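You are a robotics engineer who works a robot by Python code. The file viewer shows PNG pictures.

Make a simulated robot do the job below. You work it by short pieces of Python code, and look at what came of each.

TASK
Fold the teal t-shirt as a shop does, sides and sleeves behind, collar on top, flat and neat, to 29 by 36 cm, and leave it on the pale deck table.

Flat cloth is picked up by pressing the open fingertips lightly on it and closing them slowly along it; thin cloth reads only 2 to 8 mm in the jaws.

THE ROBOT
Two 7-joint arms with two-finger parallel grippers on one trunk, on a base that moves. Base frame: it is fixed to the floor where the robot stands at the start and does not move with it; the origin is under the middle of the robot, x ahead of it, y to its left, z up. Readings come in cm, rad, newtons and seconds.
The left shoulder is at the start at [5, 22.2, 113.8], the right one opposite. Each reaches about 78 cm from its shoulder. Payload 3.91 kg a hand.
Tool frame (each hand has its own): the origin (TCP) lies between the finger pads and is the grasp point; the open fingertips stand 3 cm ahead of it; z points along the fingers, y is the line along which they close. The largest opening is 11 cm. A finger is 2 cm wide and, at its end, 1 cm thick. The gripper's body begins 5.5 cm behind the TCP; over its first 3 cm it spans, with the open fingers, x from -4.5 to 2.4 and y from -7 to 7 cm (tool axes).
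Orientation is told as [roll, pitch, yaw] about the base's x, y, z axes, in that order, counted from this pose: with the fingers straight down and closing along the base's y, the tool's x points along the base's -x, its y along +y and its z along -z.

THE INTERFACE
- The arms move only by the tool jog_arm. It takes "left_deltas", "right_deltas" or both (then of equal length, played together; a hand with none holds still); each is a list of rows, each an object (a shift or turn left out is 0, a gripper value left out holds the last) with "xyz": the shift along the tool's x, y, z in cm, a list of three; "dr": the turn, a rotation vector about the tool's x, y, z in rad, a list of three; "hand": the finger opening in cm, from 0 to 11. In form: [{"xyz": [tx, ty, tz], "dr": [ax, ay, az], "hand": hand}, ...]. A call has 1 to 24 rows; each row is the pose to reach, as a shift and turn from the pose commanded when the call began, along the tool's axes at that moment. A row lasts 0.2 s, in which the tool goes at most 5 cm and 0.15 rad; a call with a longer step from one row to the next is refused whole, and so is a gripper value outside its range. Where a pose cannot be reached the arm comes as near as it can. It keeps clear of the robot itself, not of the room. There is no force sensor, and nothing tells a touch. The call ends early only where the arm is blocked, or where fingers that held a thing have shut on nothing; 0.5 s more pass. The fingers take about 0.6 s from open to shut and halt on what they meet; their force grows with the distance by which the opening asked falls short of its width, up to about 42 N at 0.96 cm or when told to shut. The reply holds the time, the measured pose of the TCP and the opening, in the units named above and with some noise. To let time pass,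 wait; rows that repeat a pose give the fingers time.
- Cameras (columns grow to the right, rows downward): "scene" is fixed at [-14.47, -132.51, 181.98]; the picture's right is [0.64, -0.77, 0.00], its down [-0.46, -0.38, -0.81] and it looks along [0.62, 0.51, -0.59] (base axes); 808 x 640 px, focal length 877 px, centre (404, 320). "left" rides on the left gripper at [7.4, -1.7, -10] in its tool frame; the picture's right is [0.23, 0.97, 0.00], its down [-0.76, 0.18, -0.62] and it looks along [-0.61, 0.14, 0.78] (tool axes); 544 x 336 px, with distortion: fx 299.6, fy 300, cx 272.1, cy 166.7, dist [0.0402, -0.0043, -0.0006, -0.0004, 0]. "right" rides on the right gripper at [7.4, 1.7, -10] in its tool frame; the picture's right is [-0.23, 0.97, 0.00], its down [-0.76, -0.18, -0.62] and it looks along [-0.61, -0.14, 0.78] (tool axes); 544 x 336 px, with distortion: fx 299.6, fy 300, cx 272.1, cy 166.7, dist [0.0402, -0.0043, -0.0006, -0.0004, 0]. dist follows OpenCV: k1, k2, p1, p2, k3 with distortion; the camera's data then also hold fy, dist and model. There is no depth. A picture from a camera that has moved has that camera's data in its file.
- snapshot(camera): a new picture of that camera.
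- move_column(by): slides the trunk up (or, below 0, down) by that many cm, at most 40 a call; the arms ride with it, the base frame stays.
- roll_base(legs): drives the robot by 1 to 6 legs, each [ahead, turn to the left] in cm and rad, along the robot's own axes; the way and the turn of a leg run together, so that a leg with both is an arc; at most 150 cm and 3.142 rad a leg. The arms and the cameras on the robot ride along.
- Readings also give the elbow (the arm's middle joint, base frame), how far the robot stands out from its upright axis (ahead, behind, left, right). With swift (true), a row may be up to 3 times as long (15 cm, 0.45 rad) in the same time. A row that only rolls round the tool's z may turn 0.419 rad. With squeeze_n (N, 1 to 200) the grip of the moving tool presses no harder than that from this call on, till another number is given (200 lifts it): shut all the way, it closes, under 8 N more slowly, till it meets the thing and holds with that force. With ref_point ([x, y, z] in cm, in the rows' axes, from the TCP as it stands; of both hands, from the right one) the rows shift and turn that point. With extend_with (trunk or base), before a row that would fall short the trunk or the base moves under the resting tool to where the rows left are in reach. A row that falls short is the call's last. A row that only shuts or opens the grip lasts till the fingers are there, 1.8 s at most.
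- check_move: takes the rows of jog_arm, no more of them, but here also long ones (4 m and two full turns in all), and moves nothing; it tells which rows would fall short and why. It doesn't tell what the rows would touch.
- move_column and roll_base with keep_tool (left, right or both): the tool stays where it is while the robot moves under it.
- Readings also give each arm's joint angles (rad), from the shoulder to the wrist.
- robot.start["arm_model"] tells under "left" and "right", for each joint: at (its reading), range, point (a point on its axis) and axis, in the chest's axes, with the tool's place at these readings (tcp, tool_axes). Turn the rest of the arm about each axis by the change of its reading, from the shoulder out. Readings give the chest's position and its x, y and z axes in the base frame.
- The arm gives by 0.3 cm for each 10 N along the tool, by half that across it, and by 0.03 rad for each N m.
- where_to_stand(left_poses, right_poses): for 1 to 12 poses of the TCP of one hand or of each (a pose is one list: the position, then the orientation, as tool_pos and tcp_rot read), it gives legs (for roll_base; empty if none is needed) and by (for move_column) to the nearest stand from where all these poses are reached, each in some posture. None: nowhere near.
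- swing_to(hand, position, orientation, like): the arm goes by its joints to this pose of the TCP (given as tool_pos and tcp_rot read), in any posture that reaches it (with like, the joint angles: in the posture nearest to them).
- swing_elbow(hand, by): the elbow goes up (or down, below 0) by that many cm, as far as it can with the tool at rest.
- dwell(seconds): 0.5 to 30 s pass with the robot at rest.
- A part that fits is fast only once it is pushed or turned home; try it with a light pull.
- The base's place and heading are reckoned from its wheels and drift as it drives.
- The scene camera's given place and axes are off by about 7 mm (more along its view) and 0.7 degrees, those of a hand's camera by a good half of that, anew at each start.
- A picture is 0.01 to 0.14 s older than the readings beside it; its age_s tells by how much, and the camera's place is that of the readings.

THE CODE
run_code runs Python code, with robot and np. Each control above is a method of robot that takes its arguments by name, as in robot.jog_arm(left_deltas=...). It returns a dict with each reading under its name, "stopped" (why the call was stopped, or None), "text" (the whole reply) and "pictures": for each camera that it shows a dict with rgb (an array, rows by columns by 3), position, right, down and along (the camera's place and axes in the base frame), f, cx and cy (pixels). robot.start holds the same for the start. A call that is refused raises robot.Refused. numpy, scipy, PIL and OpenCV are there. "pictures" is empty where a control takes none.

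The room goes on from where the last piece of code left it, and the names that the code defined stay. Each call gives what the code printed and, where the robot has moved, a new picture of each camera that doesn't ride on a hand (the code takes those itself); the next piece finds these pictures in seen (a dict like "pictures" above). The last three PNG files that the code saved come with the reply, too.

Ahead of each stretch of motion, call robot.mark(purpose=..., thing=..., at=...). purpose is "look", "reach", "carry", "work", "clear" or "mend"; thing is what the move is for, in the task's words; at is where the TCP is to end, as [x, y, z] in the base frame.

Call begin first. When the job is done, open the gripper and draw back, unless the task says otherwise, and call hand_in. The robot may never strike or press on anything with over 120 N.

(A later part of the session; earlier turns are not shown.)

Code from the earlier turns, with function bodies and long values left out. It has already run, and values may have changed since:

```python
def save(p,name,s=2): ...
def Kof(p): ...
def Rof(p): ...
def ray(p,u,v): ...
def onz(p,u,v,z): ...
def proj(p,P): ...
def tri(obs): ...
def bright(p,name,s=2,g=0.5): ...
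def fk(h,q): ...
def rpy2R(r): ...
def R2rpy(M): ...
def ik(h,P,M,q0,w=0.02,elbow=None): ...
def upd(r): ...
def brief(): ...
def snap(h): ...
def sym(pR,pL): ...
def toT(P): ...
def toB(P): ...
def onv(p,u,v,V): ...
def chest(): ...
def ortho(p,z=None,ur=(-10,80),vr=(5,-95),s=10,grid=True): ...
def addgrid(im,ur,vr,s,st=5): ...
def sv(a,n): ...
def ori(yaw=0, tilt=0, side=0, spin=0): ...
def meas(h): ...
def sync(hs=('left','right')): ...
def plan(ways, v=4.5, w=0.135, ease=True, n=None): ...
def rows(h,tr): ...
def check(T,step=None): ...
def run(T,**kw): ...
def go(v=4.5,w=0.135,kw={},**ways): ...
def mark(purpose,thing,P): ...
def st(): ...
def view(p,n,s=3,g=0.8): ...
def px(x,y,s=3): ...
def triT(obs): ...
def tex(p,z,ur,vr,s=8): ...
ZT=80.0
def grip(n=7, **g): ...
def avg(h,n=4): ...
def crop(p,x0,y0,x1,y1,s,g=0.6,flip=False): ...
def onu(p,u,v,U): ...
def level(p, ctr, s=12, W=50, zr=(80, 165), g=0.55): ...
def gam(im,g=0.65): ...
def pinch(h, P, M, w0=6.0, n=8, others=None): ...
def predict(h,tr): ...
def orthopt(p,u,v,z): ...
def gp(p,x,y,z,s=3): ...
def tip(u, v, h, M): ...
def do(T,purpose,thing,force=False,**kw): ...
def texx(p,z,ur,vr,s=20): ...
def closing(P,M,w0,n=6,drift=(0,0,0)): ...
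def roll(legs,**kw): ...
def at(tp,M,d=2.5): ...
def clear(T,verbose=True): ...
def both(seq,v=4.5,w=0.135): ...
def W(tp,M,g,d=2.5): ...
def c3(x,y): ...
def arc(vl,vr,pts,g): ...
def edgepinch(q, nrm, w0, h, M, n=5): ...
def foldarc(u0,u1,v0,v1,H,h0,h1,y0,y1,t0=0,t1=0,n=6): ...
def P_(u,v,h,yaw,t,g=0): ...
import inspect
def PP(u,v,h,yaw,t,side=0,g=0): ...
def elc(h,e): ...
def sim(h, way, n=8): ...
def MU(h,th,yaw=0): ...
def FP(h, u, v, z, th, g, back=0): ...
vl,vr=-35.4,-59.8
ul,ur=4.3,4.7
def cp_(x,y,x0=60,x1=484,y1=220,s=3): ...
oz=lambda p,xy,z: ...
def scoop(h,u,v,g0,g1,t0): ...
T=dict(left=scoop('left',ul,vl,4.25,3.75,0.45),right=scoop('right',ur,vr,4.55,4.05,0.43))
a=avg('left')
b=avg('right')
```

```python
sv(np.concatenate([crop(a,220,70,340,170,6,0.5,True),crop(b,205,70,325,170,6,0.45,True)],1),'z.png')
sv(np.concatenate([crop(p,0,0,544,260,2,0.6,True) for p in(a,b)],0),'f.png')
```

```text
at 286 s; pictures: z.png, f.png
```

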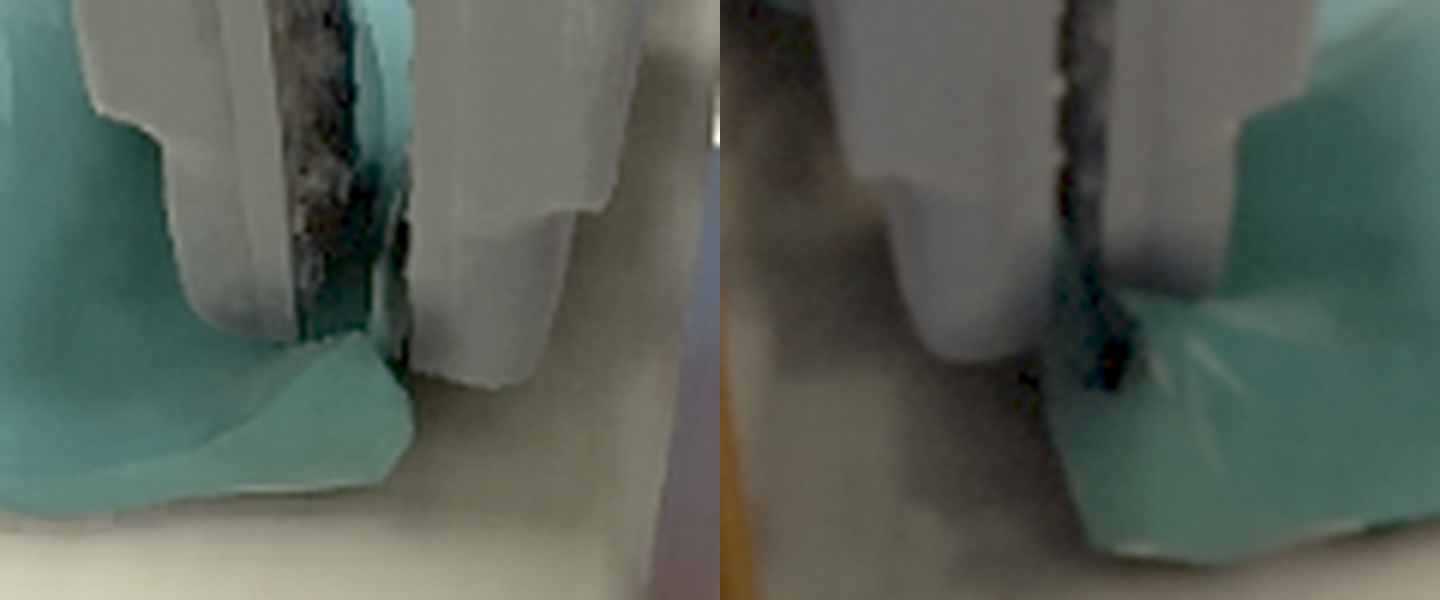

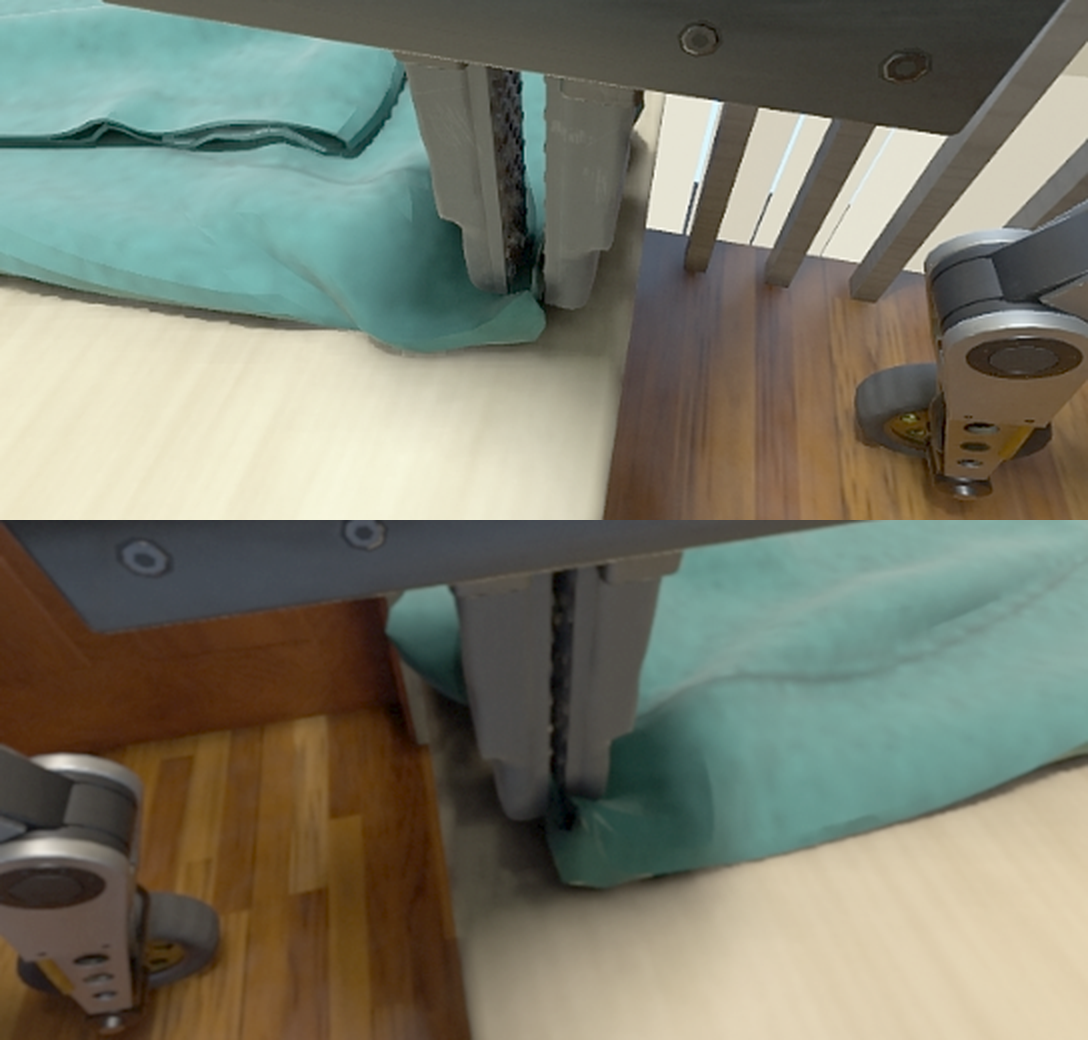

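```python
def TP(h,u,v,z,th=0,g=0,yaw=0):
    M=MU(h,th,yaw); return (np.array([u,v,ZT+z])-3*M[:,2],M,g)
seq=[(TP('left',3.2,-35.2,4,0.04),TP('right',3.5,-59.6,4,0.04)),(TP('left',2.0,-34.9,10,0.04),TP('right',2.0,-59.3,10,0.04))]
T=both(seq,2.5)
r=do(T,'work','fold the collar end of the teal t-shirt over')
a=avg('left');b=avg('right')
sv(np.concatenate([crop(p,0,0,544,260,2,0.6,True) for p in(a,b)],0),'f.png')
```

```text
left elbow clearance 5.3 at row 5 [-10.84  -9.22 117.54] end [-10.84  -9.22 117.54] [ 1.49  0.64 -1.74  1.86  1.4  -1.37 -0.36]
right elbow clearance 6.2 at row 0 [ -6.74 -83.26 116.82] end [ -7.55 -85.12 121.58] [ 1.66  0.6  -1.95  1.9   1.5  -1.22 -0.24]
left [  1.91 -34.88  93.11] d [0.03 0.02 0.11] z [ 0.04 -0.   -1.  ] w 0.29 el [-10.88  -9.1  117.6 ] q [ 1.49  0.65 -1.74  1.87  1.42 -1.37 -0.36]
right [  1.84 -59.29  93.1 ] d [-0.04  0.01  0.1 ] z [ 0.04 -0.   -1.  ] w 0.25 el [ -7.49 -85.1  121.6 ] q [ 1.67  0.6  -1.95  1.9   1.5  -1.23 -0.24]
chest [-39.33 -48.67 119.86] 0.035 t 288.0
at 288 s; pictures: scene, f.png
```

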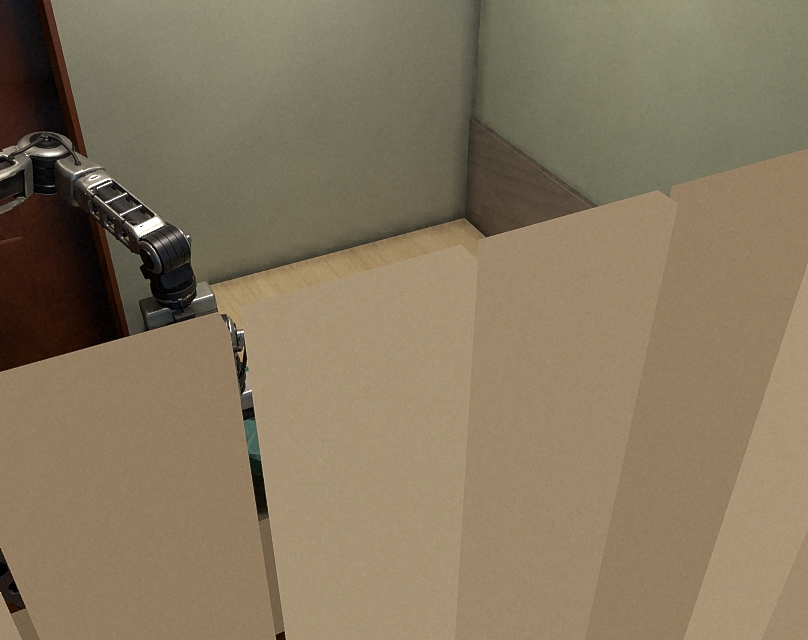

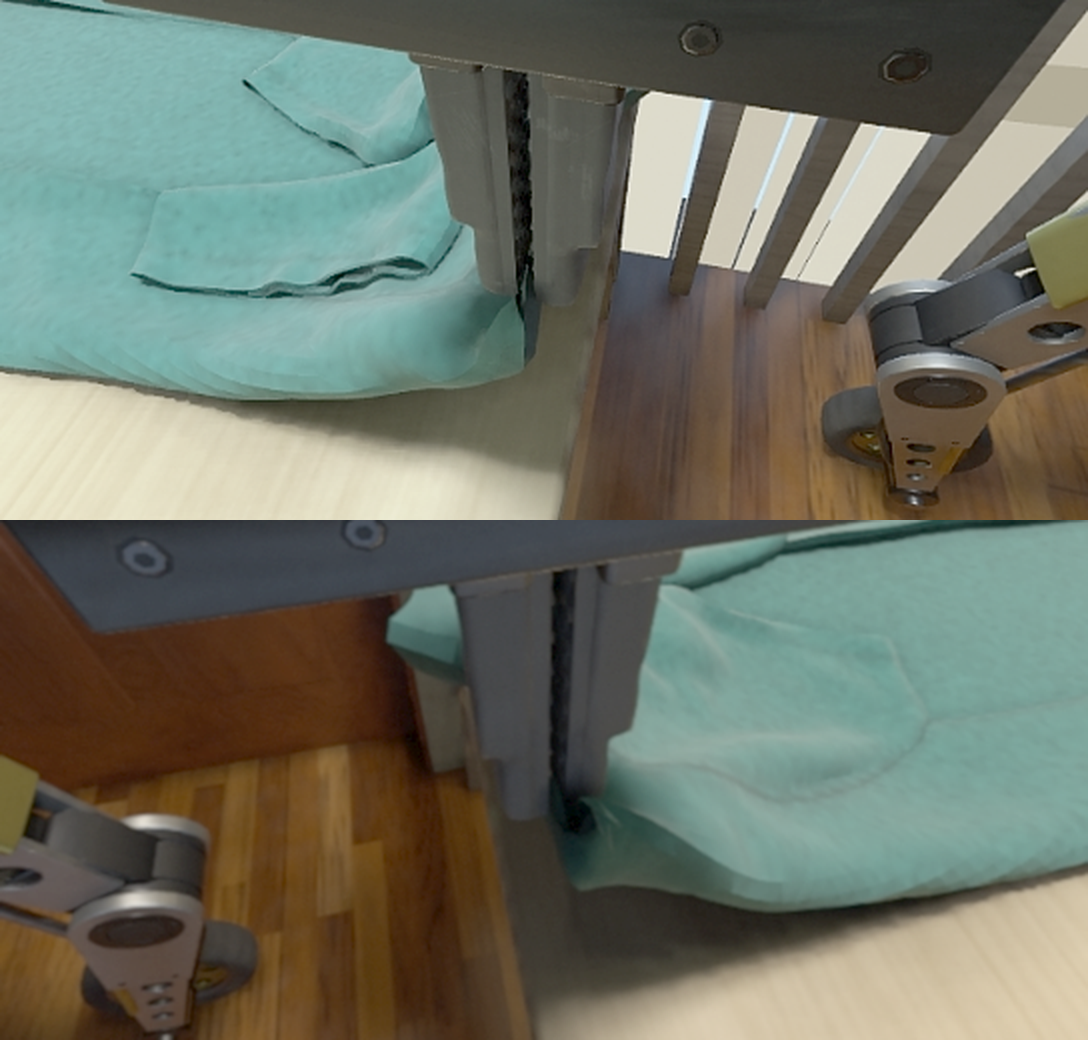

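```python
a=avg('left',8);b=avg('right',8)
def enh(p,x0,y0,x1,y1,s):
    im=crop(p,x0,y0,x1,y1,s,0.45,True).astype(float); lo,hi=np.percentile(im,[0.5,97]); return np.clip((im-lo)/(hi-lo)*255,0,255).astype(np.uint8)
sv(np.concatenate([enh(a,260,55,350,155,8),enh(b,190,60,280,160,8)],1),'z.png')
```

```text
at 288 s; pictures: z.png
```

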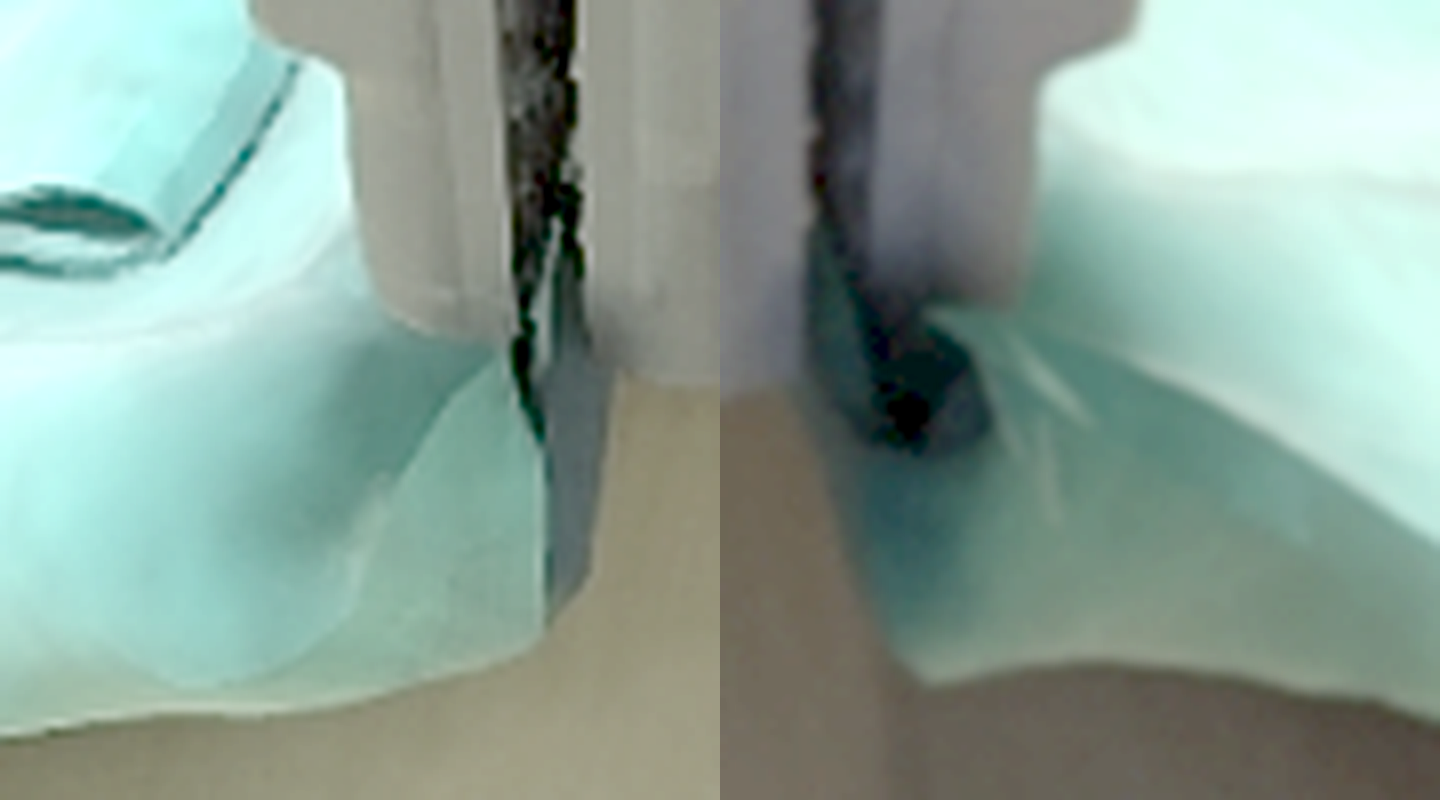

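```python
a10,b10=a,b
seq=[(TP('left',2.2,-35.0,4.5,0.04),TP('right',2.2,-59.4,4.5,0.04))]
T=both(seq,2.5)
r=do(T,'mend','shoulders of the teal t-shirt')
a=avg('left');b=avg('right')
sv(np.concatenate([crop(p,60,0,484,220,3,0.6,True) for p in(a,b)],0),'f.png')
```

```text
left elbow clearance 5.3 at row 0 [-10.73  -9.31 117.18] end [-10.56 -10.08 114.94] [ 1.39  0.61 -1.8   1.79  1.31 -1.27 -0.36]
right elbow clearance 7.9 at row 3 [ -6.99 -84.22 118.67] end [ -6.99 -84.22 118.67] [ 1.56  0.57 -2.01  1.82  1.4  -1.13 -0.23]
left [  2.07 -35.03  87.6 ] d [-0.01 -0.03  0.1 ] z [ 0.04 -0.   -1.  ] w 0.29 el [-10.69 -10.   114.8 ] q [ 1.39  0.61 -1.78  1.79  1.31 -1.28 -0.37]
right [  2.05 -59.43  87.5 ] d [-0.03 -0.03  0.  ] z [ 0.04 -0.   -1.  ] w 0.25 el [ -7.06 -84.35 118.4 ] q [ 1.55  0.57 -2.    1.82  1.4  -1.15 -0.23]
chest [-39.34 -48.67 119.87] 0.035 t 289.4
at 290 s; pictures: scene, f.png
```

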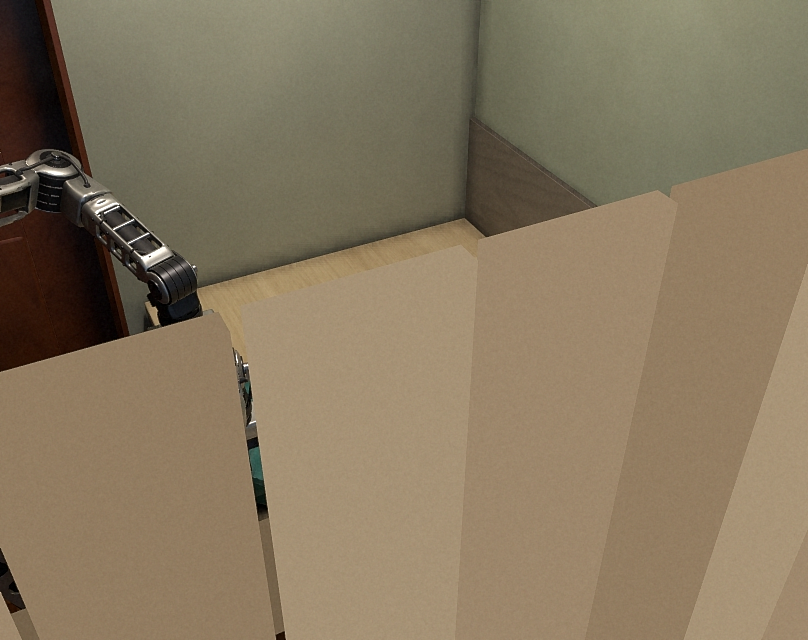

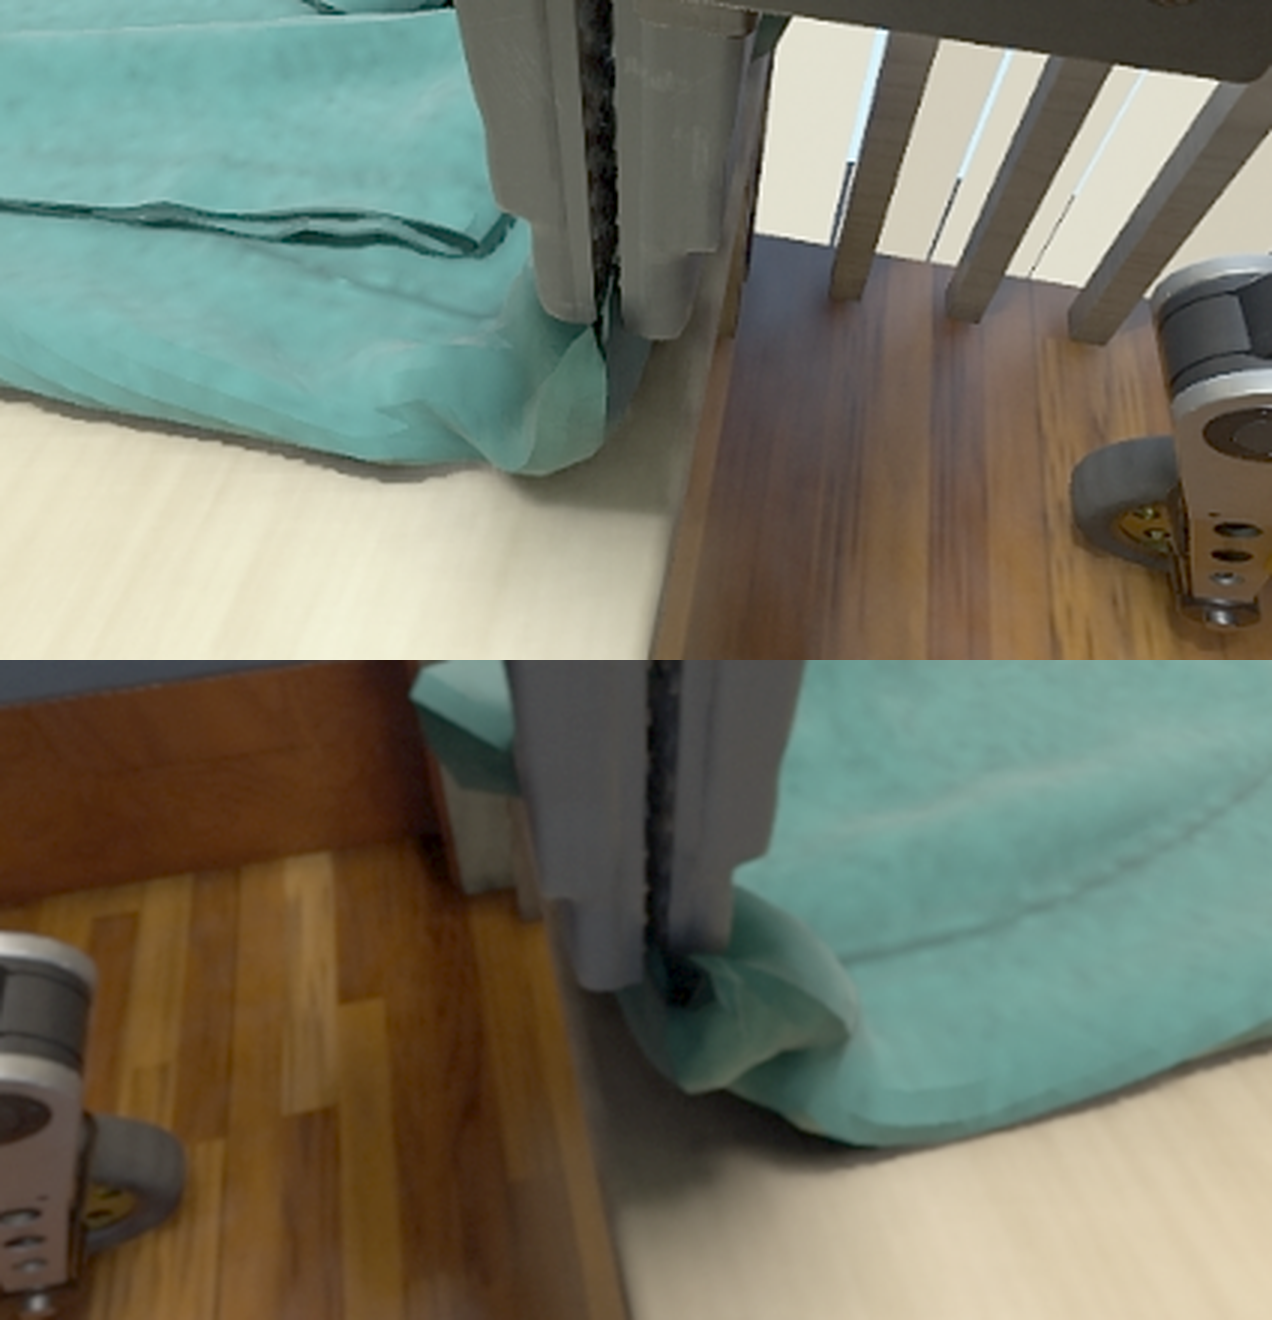

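```python
def NP(h,u,v,z,g,th=0.0):
    # pose from the inner face of the near finger
    return TP(h,u+g/2,v,z,th,g)
T=dict(left=[NP('left',1.75,-35.0,4.3,1.3,0.04),NP('left',1.6,-35.1,3.4,2.4,0.03),NP('left',1.5,-35.2,2.2,3.2,0.02),NP('left',1.5,-35.2,1.2,3.5,0.0)],
       right=[NP('right',1.75,-59.4,4.3,1.3,0.04),NP('right',1.6,-59.4,3.4,2.6,0.03),NP('right',1.5,-59.4,2.2,3.5,0.02),NP('right',1.5,-59.4,1.2,3.8,0.0)])
r=do(T,'mend','shoulders of the teal t-shirt')
a=avg('left');b=avg('right')
sv(np.concatenate([crop(p,60,0,484,220,3,0.6,True) for p in(a,b)],0),'f.png')
```

```text
left elbow clearance 6.0 at row 0 [-10.58 -10.16 114.65] end [-10.09 -11.57 113.05] [ 1.33  0.55 -1.8   1.65  1.32 -1.24 -0.44]
right elbow clearance 5.9 at row 3 [ -6.61 -83.02 116.45] end [ -6.61 -83.02 116.45] [ 1.47  0.52 -2.01  1.68  1.42 -1.1  -0.32]
left [  3.23 -35.28  84.31] d [-0.02 -0.08  0.11] z [ 0. -0. -1.] w 3.47 el [-10.03 -11.68 113.4 ] q [ 1.33  0.55 -1.81  1.64  1.33 -1.23 -0.44]
right [  3.29 -59.41  84.28] d [-0.11 -0.01  0.08] z [ 0. -0. -1.] w 3.83 el [ -6.61 -82.94 116.8 ] q [ 1.48  0.52 -2.02  1.68  1.42 -1.09 -0.32]
chest [-39.36 -48.68 120.05] 0.035 t 290.9
at 292 s; pictures: scene, f.png
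```

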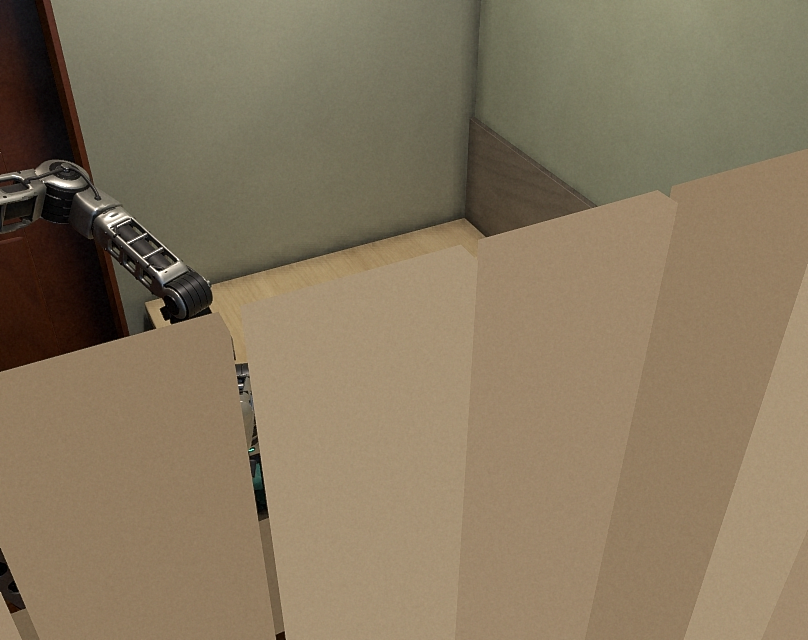

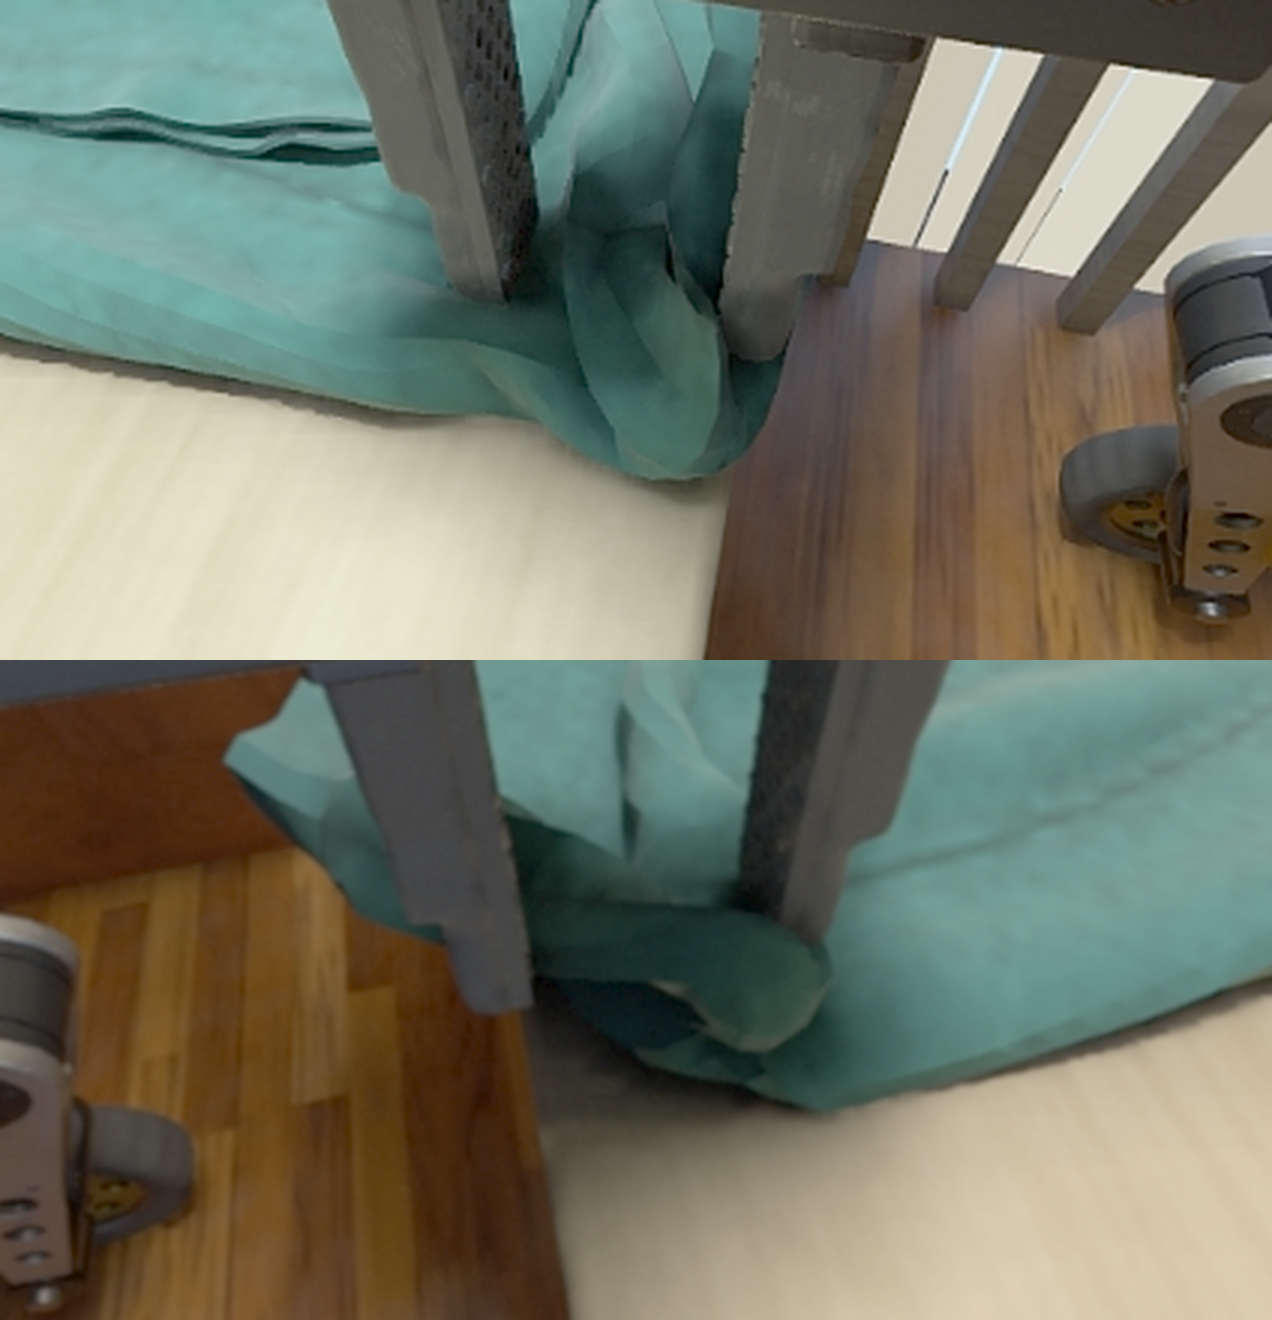

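```python
a=avg('left',8);b=avg('right',8)
sv(enh(a,190,45,350,225,6),'zl.png'); sv(enh(b,180,50,420,225,5),'zr.png')
sv(np.concatenate([gam(ortho(a,81.3,(-5,12),(-30,-46),40),0.55),gam(ortho(b,81.3,(-5,12),(-49,-65),40),0.5)],1),'o.png')
```

```text
at 292 s; pictures: zl.png, zr.png, o.png
```

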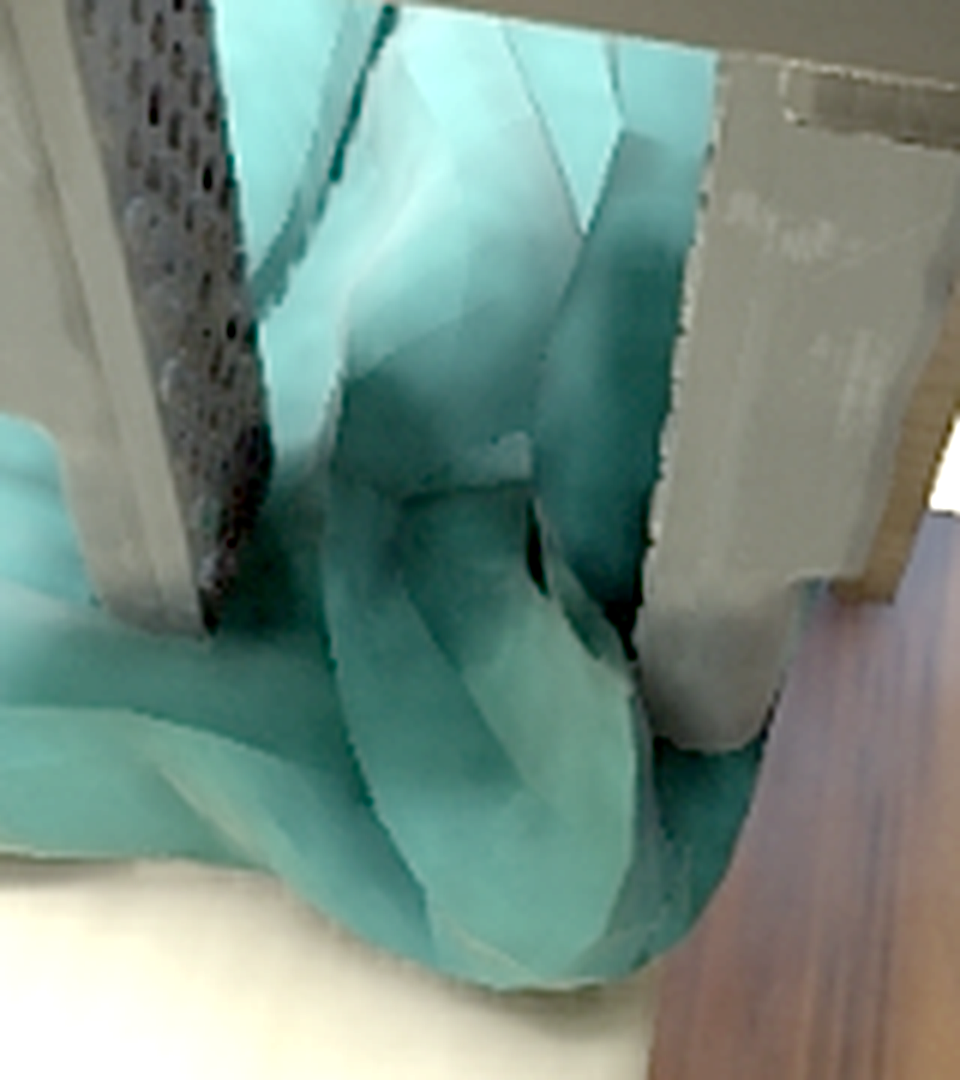

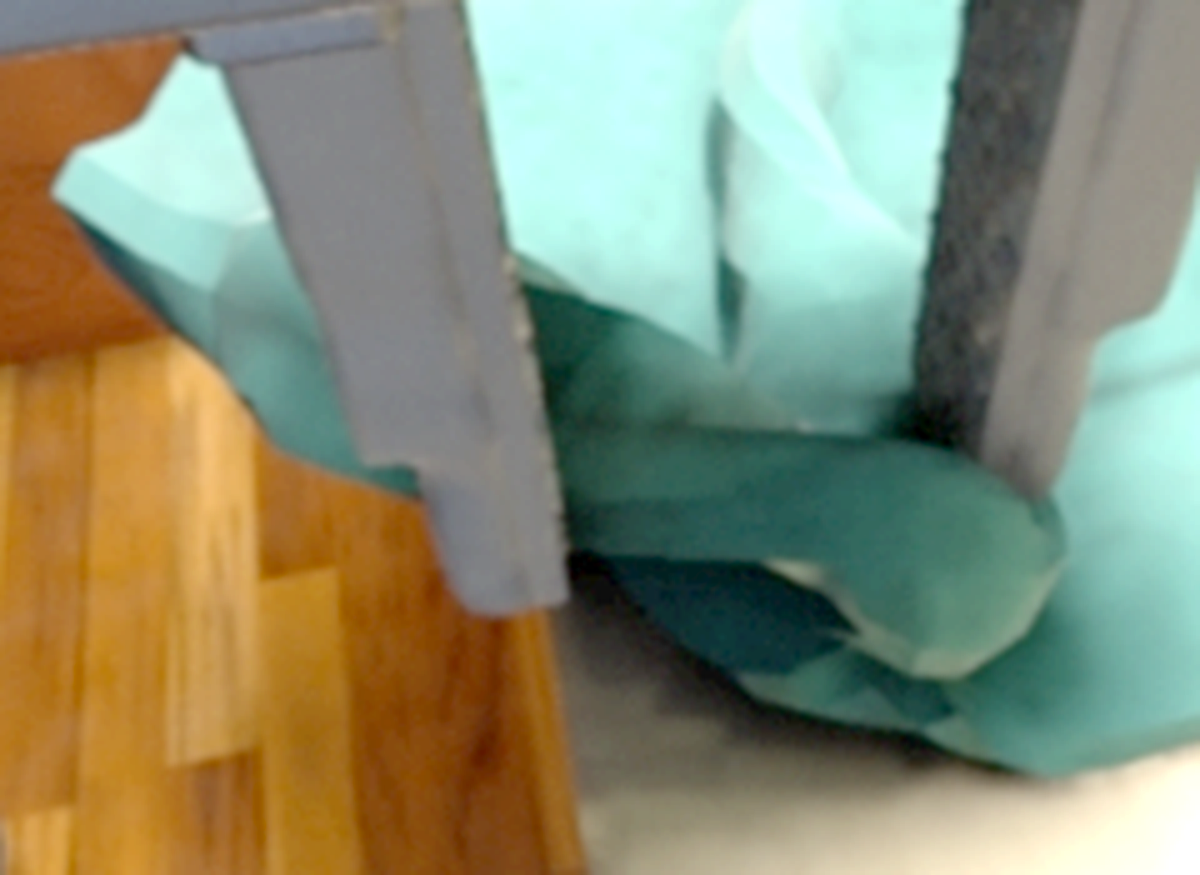

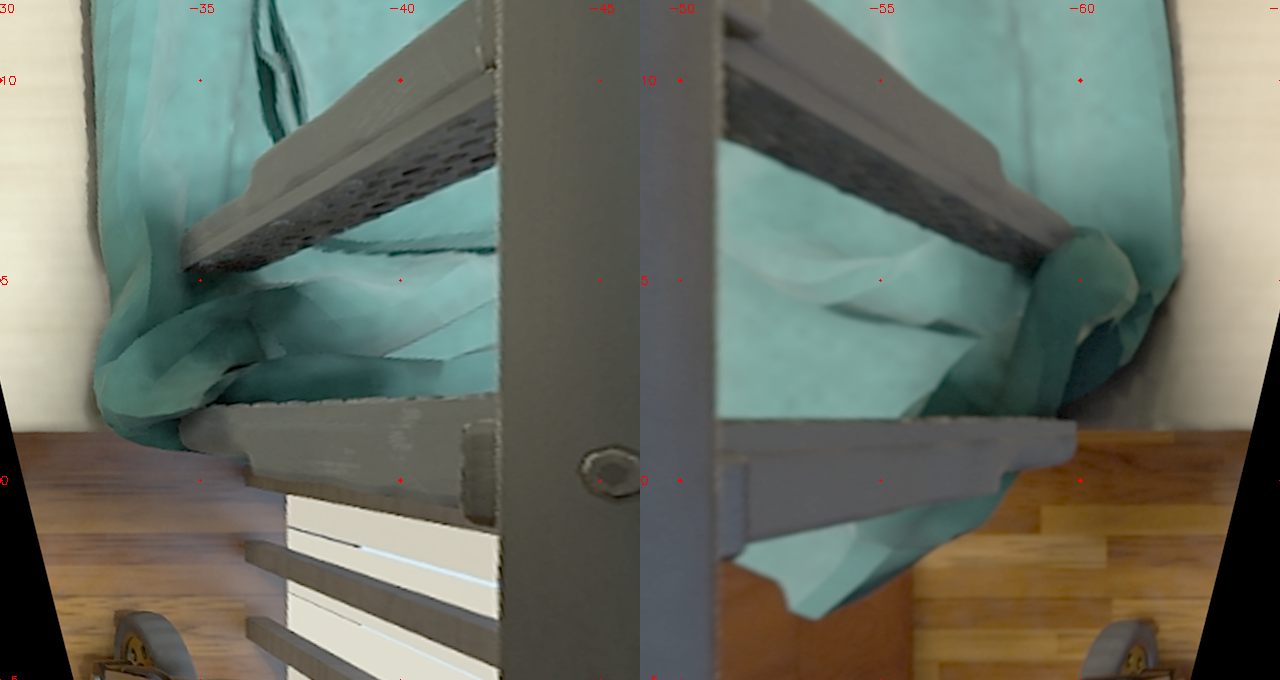

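```python
def sw(h,v):
    return [FP(h,4.0,v,1.25,-0.03,4.2),FP(h,2.0,v,1.2,-0.05,4.6),FP(h,0.0,v,1.3,-0.03,5),FP(h,-1.0,v,3.0,0.05,5.5),FP(h,0.5,v,7.5,0.2,7)]
seq=list(zip(sw('left',-35.0),sw('right',-59.8)))
T=both(seq,[1.3,1.3,1.3,2,2.5])
r=do(T,'mend','shoulders of the teal t-shirt')
a=avg('left');b=avg('right')
sv(np.concatenate([crop(p,60,0,484,220,3,0.6,True) for p in(a,b)],0),'f.png')
sv(np.concatenate([gam(ortho(a,81.0,(-8,14),(-29,-47),36),0.65),gam(ortho(b,81.0,(-8,14),(-48,-66),36),0.6)],1),'o.png')
```

```text
left elbow clearance 4.8 at row 8 [-12.38  -7.53 115.66] end [-12.38  -7.53 115.66] [ 1.41  0.71 -1.83  2.15  1.05 -1.32 -0.06]
right elbow clearance 6.1 at row 4 [ -7.33 -84.51 116.9 ] end [ -8.2  -86.37 119.64] [ 1.59  0.65 -2.04  2.18  1.1  -1.2   0.12]
left [ -3.53 -35.06  89.86] d [-0.   -0.06  0.12] z [ 0.2  -0.01 -0.98] w 6.98 el [-12.43  -7.39 115.4 ] q [ 1.4   0.72 -1.82  2.15  1.05 -1.32 -0.07]
right [ -3.59 -59.79  89.82] d [-0.07  0.01  0.08] z [ 0.2  -0.   -0.98] w 6.95 el [ -8.06 -86.24 119.9 ] q [ 1.6   0.64 -2.05  2.18  1.1  -1.2   0.13]
chest [-39.34 -48.66 119.98] 0.035 t 293.9
at 294 s; pictures: scene, f.png, o.png
```

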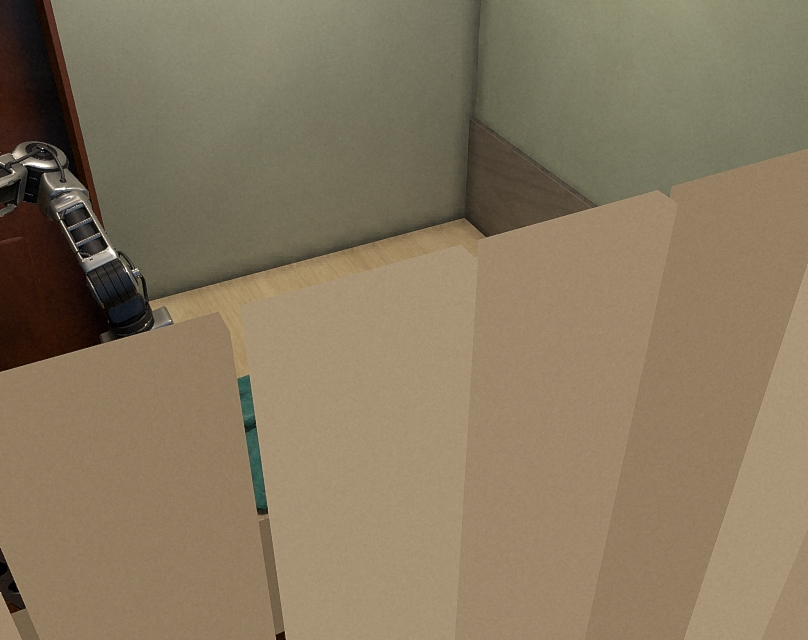

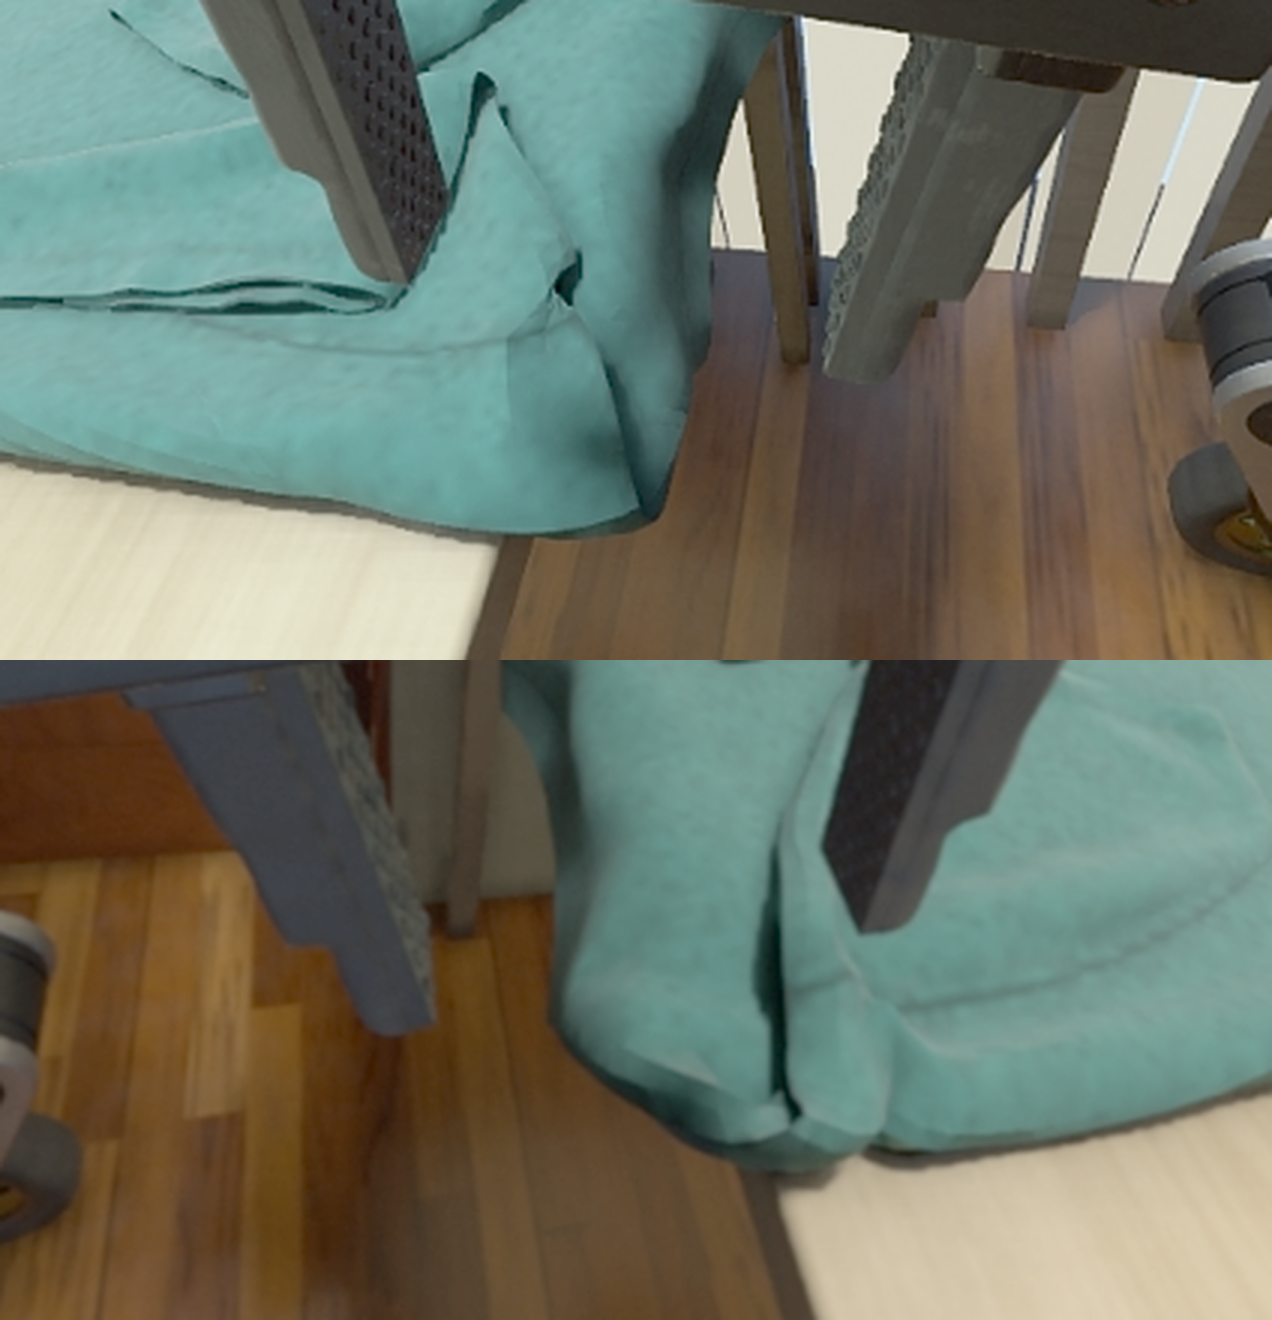

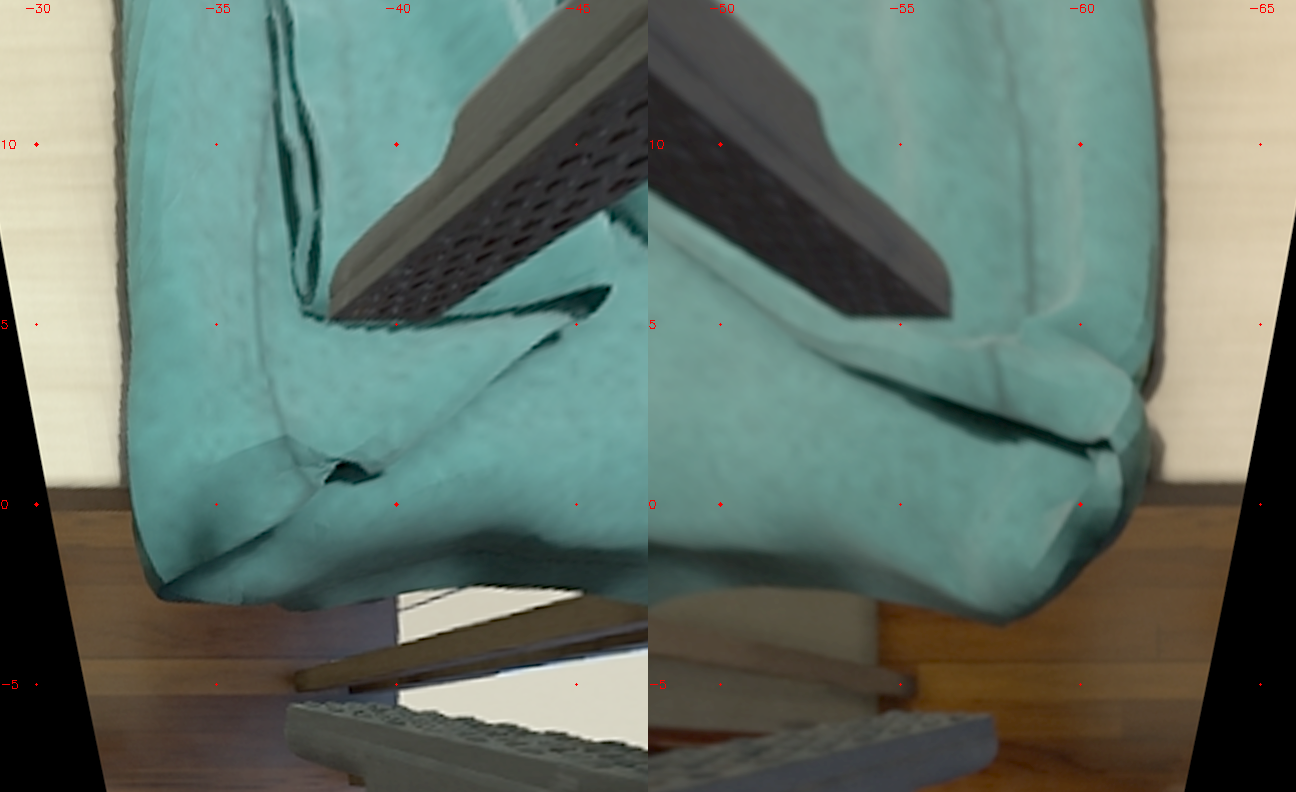

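```python
aprev,bprev=a,b
v=-60.6
way=[FP('right',5.8,v,4.5,0.0,7),FP('right',6.0,v,1.35,-0.12,7),FP('right',2.0,v,1.2,-0.1,7),FP('right',-1.6,v,0.9,-0.05,7),FP('right',-2.2,v,3.0,0.05,7),FP('right',0.5,v-0.6,7.5,0.25,7.5)]
T=plan(dict(right=way),[3.5,2,1.3,1.3,2,2.5])
r=do(T,'mend','right shoulder of the teal t-shirt')
a=avg('left');b=avg('right')
sv(np.concatenate([crop(p,60,0,484,220,3,0.6,True) for p in(a,b)],0),'f.png')
sv(np.concatenate([gam(ortho(a,81.0,(-8,14),(-29,-47),36),0.65),gam(ortho(b,81.0,(-8,14),(-48,-66),36),0.6)],1),'o.png')
```

```text
right elbow clearance 5.3 at row 9 [ -8.1  -85.8  116.33] end [ -9.22 -87.9  118.85] [ 1.56  0.71 -2.04  2.23  0.99 -1.23  0.14]
left [ -3.52 -35.04  89.84] d [ 0.   -0.04  0.1 ] z [ 0.2  -0.01 -0.98] w 6.98 el [-12.52  -7.43 115.4 ] q [ 1.4   0.72 -1.82  2.15  1.05 -1.32 -0.07]
right [ -3.88 -61.2   89.56] d [-0.01 -0.    0.08] z [ 0.24 -0.01 -0.97] w 7.54 el [ -8.77 -87.34 120.  ] q [ 1.61  0.68 -2.1   2.23  1.01 -1.2   0.17]
chest [-39.33 -48.67 120.02] 0.035 t 297.4
at 297 s; pictures: scene, f.png, o.png
```

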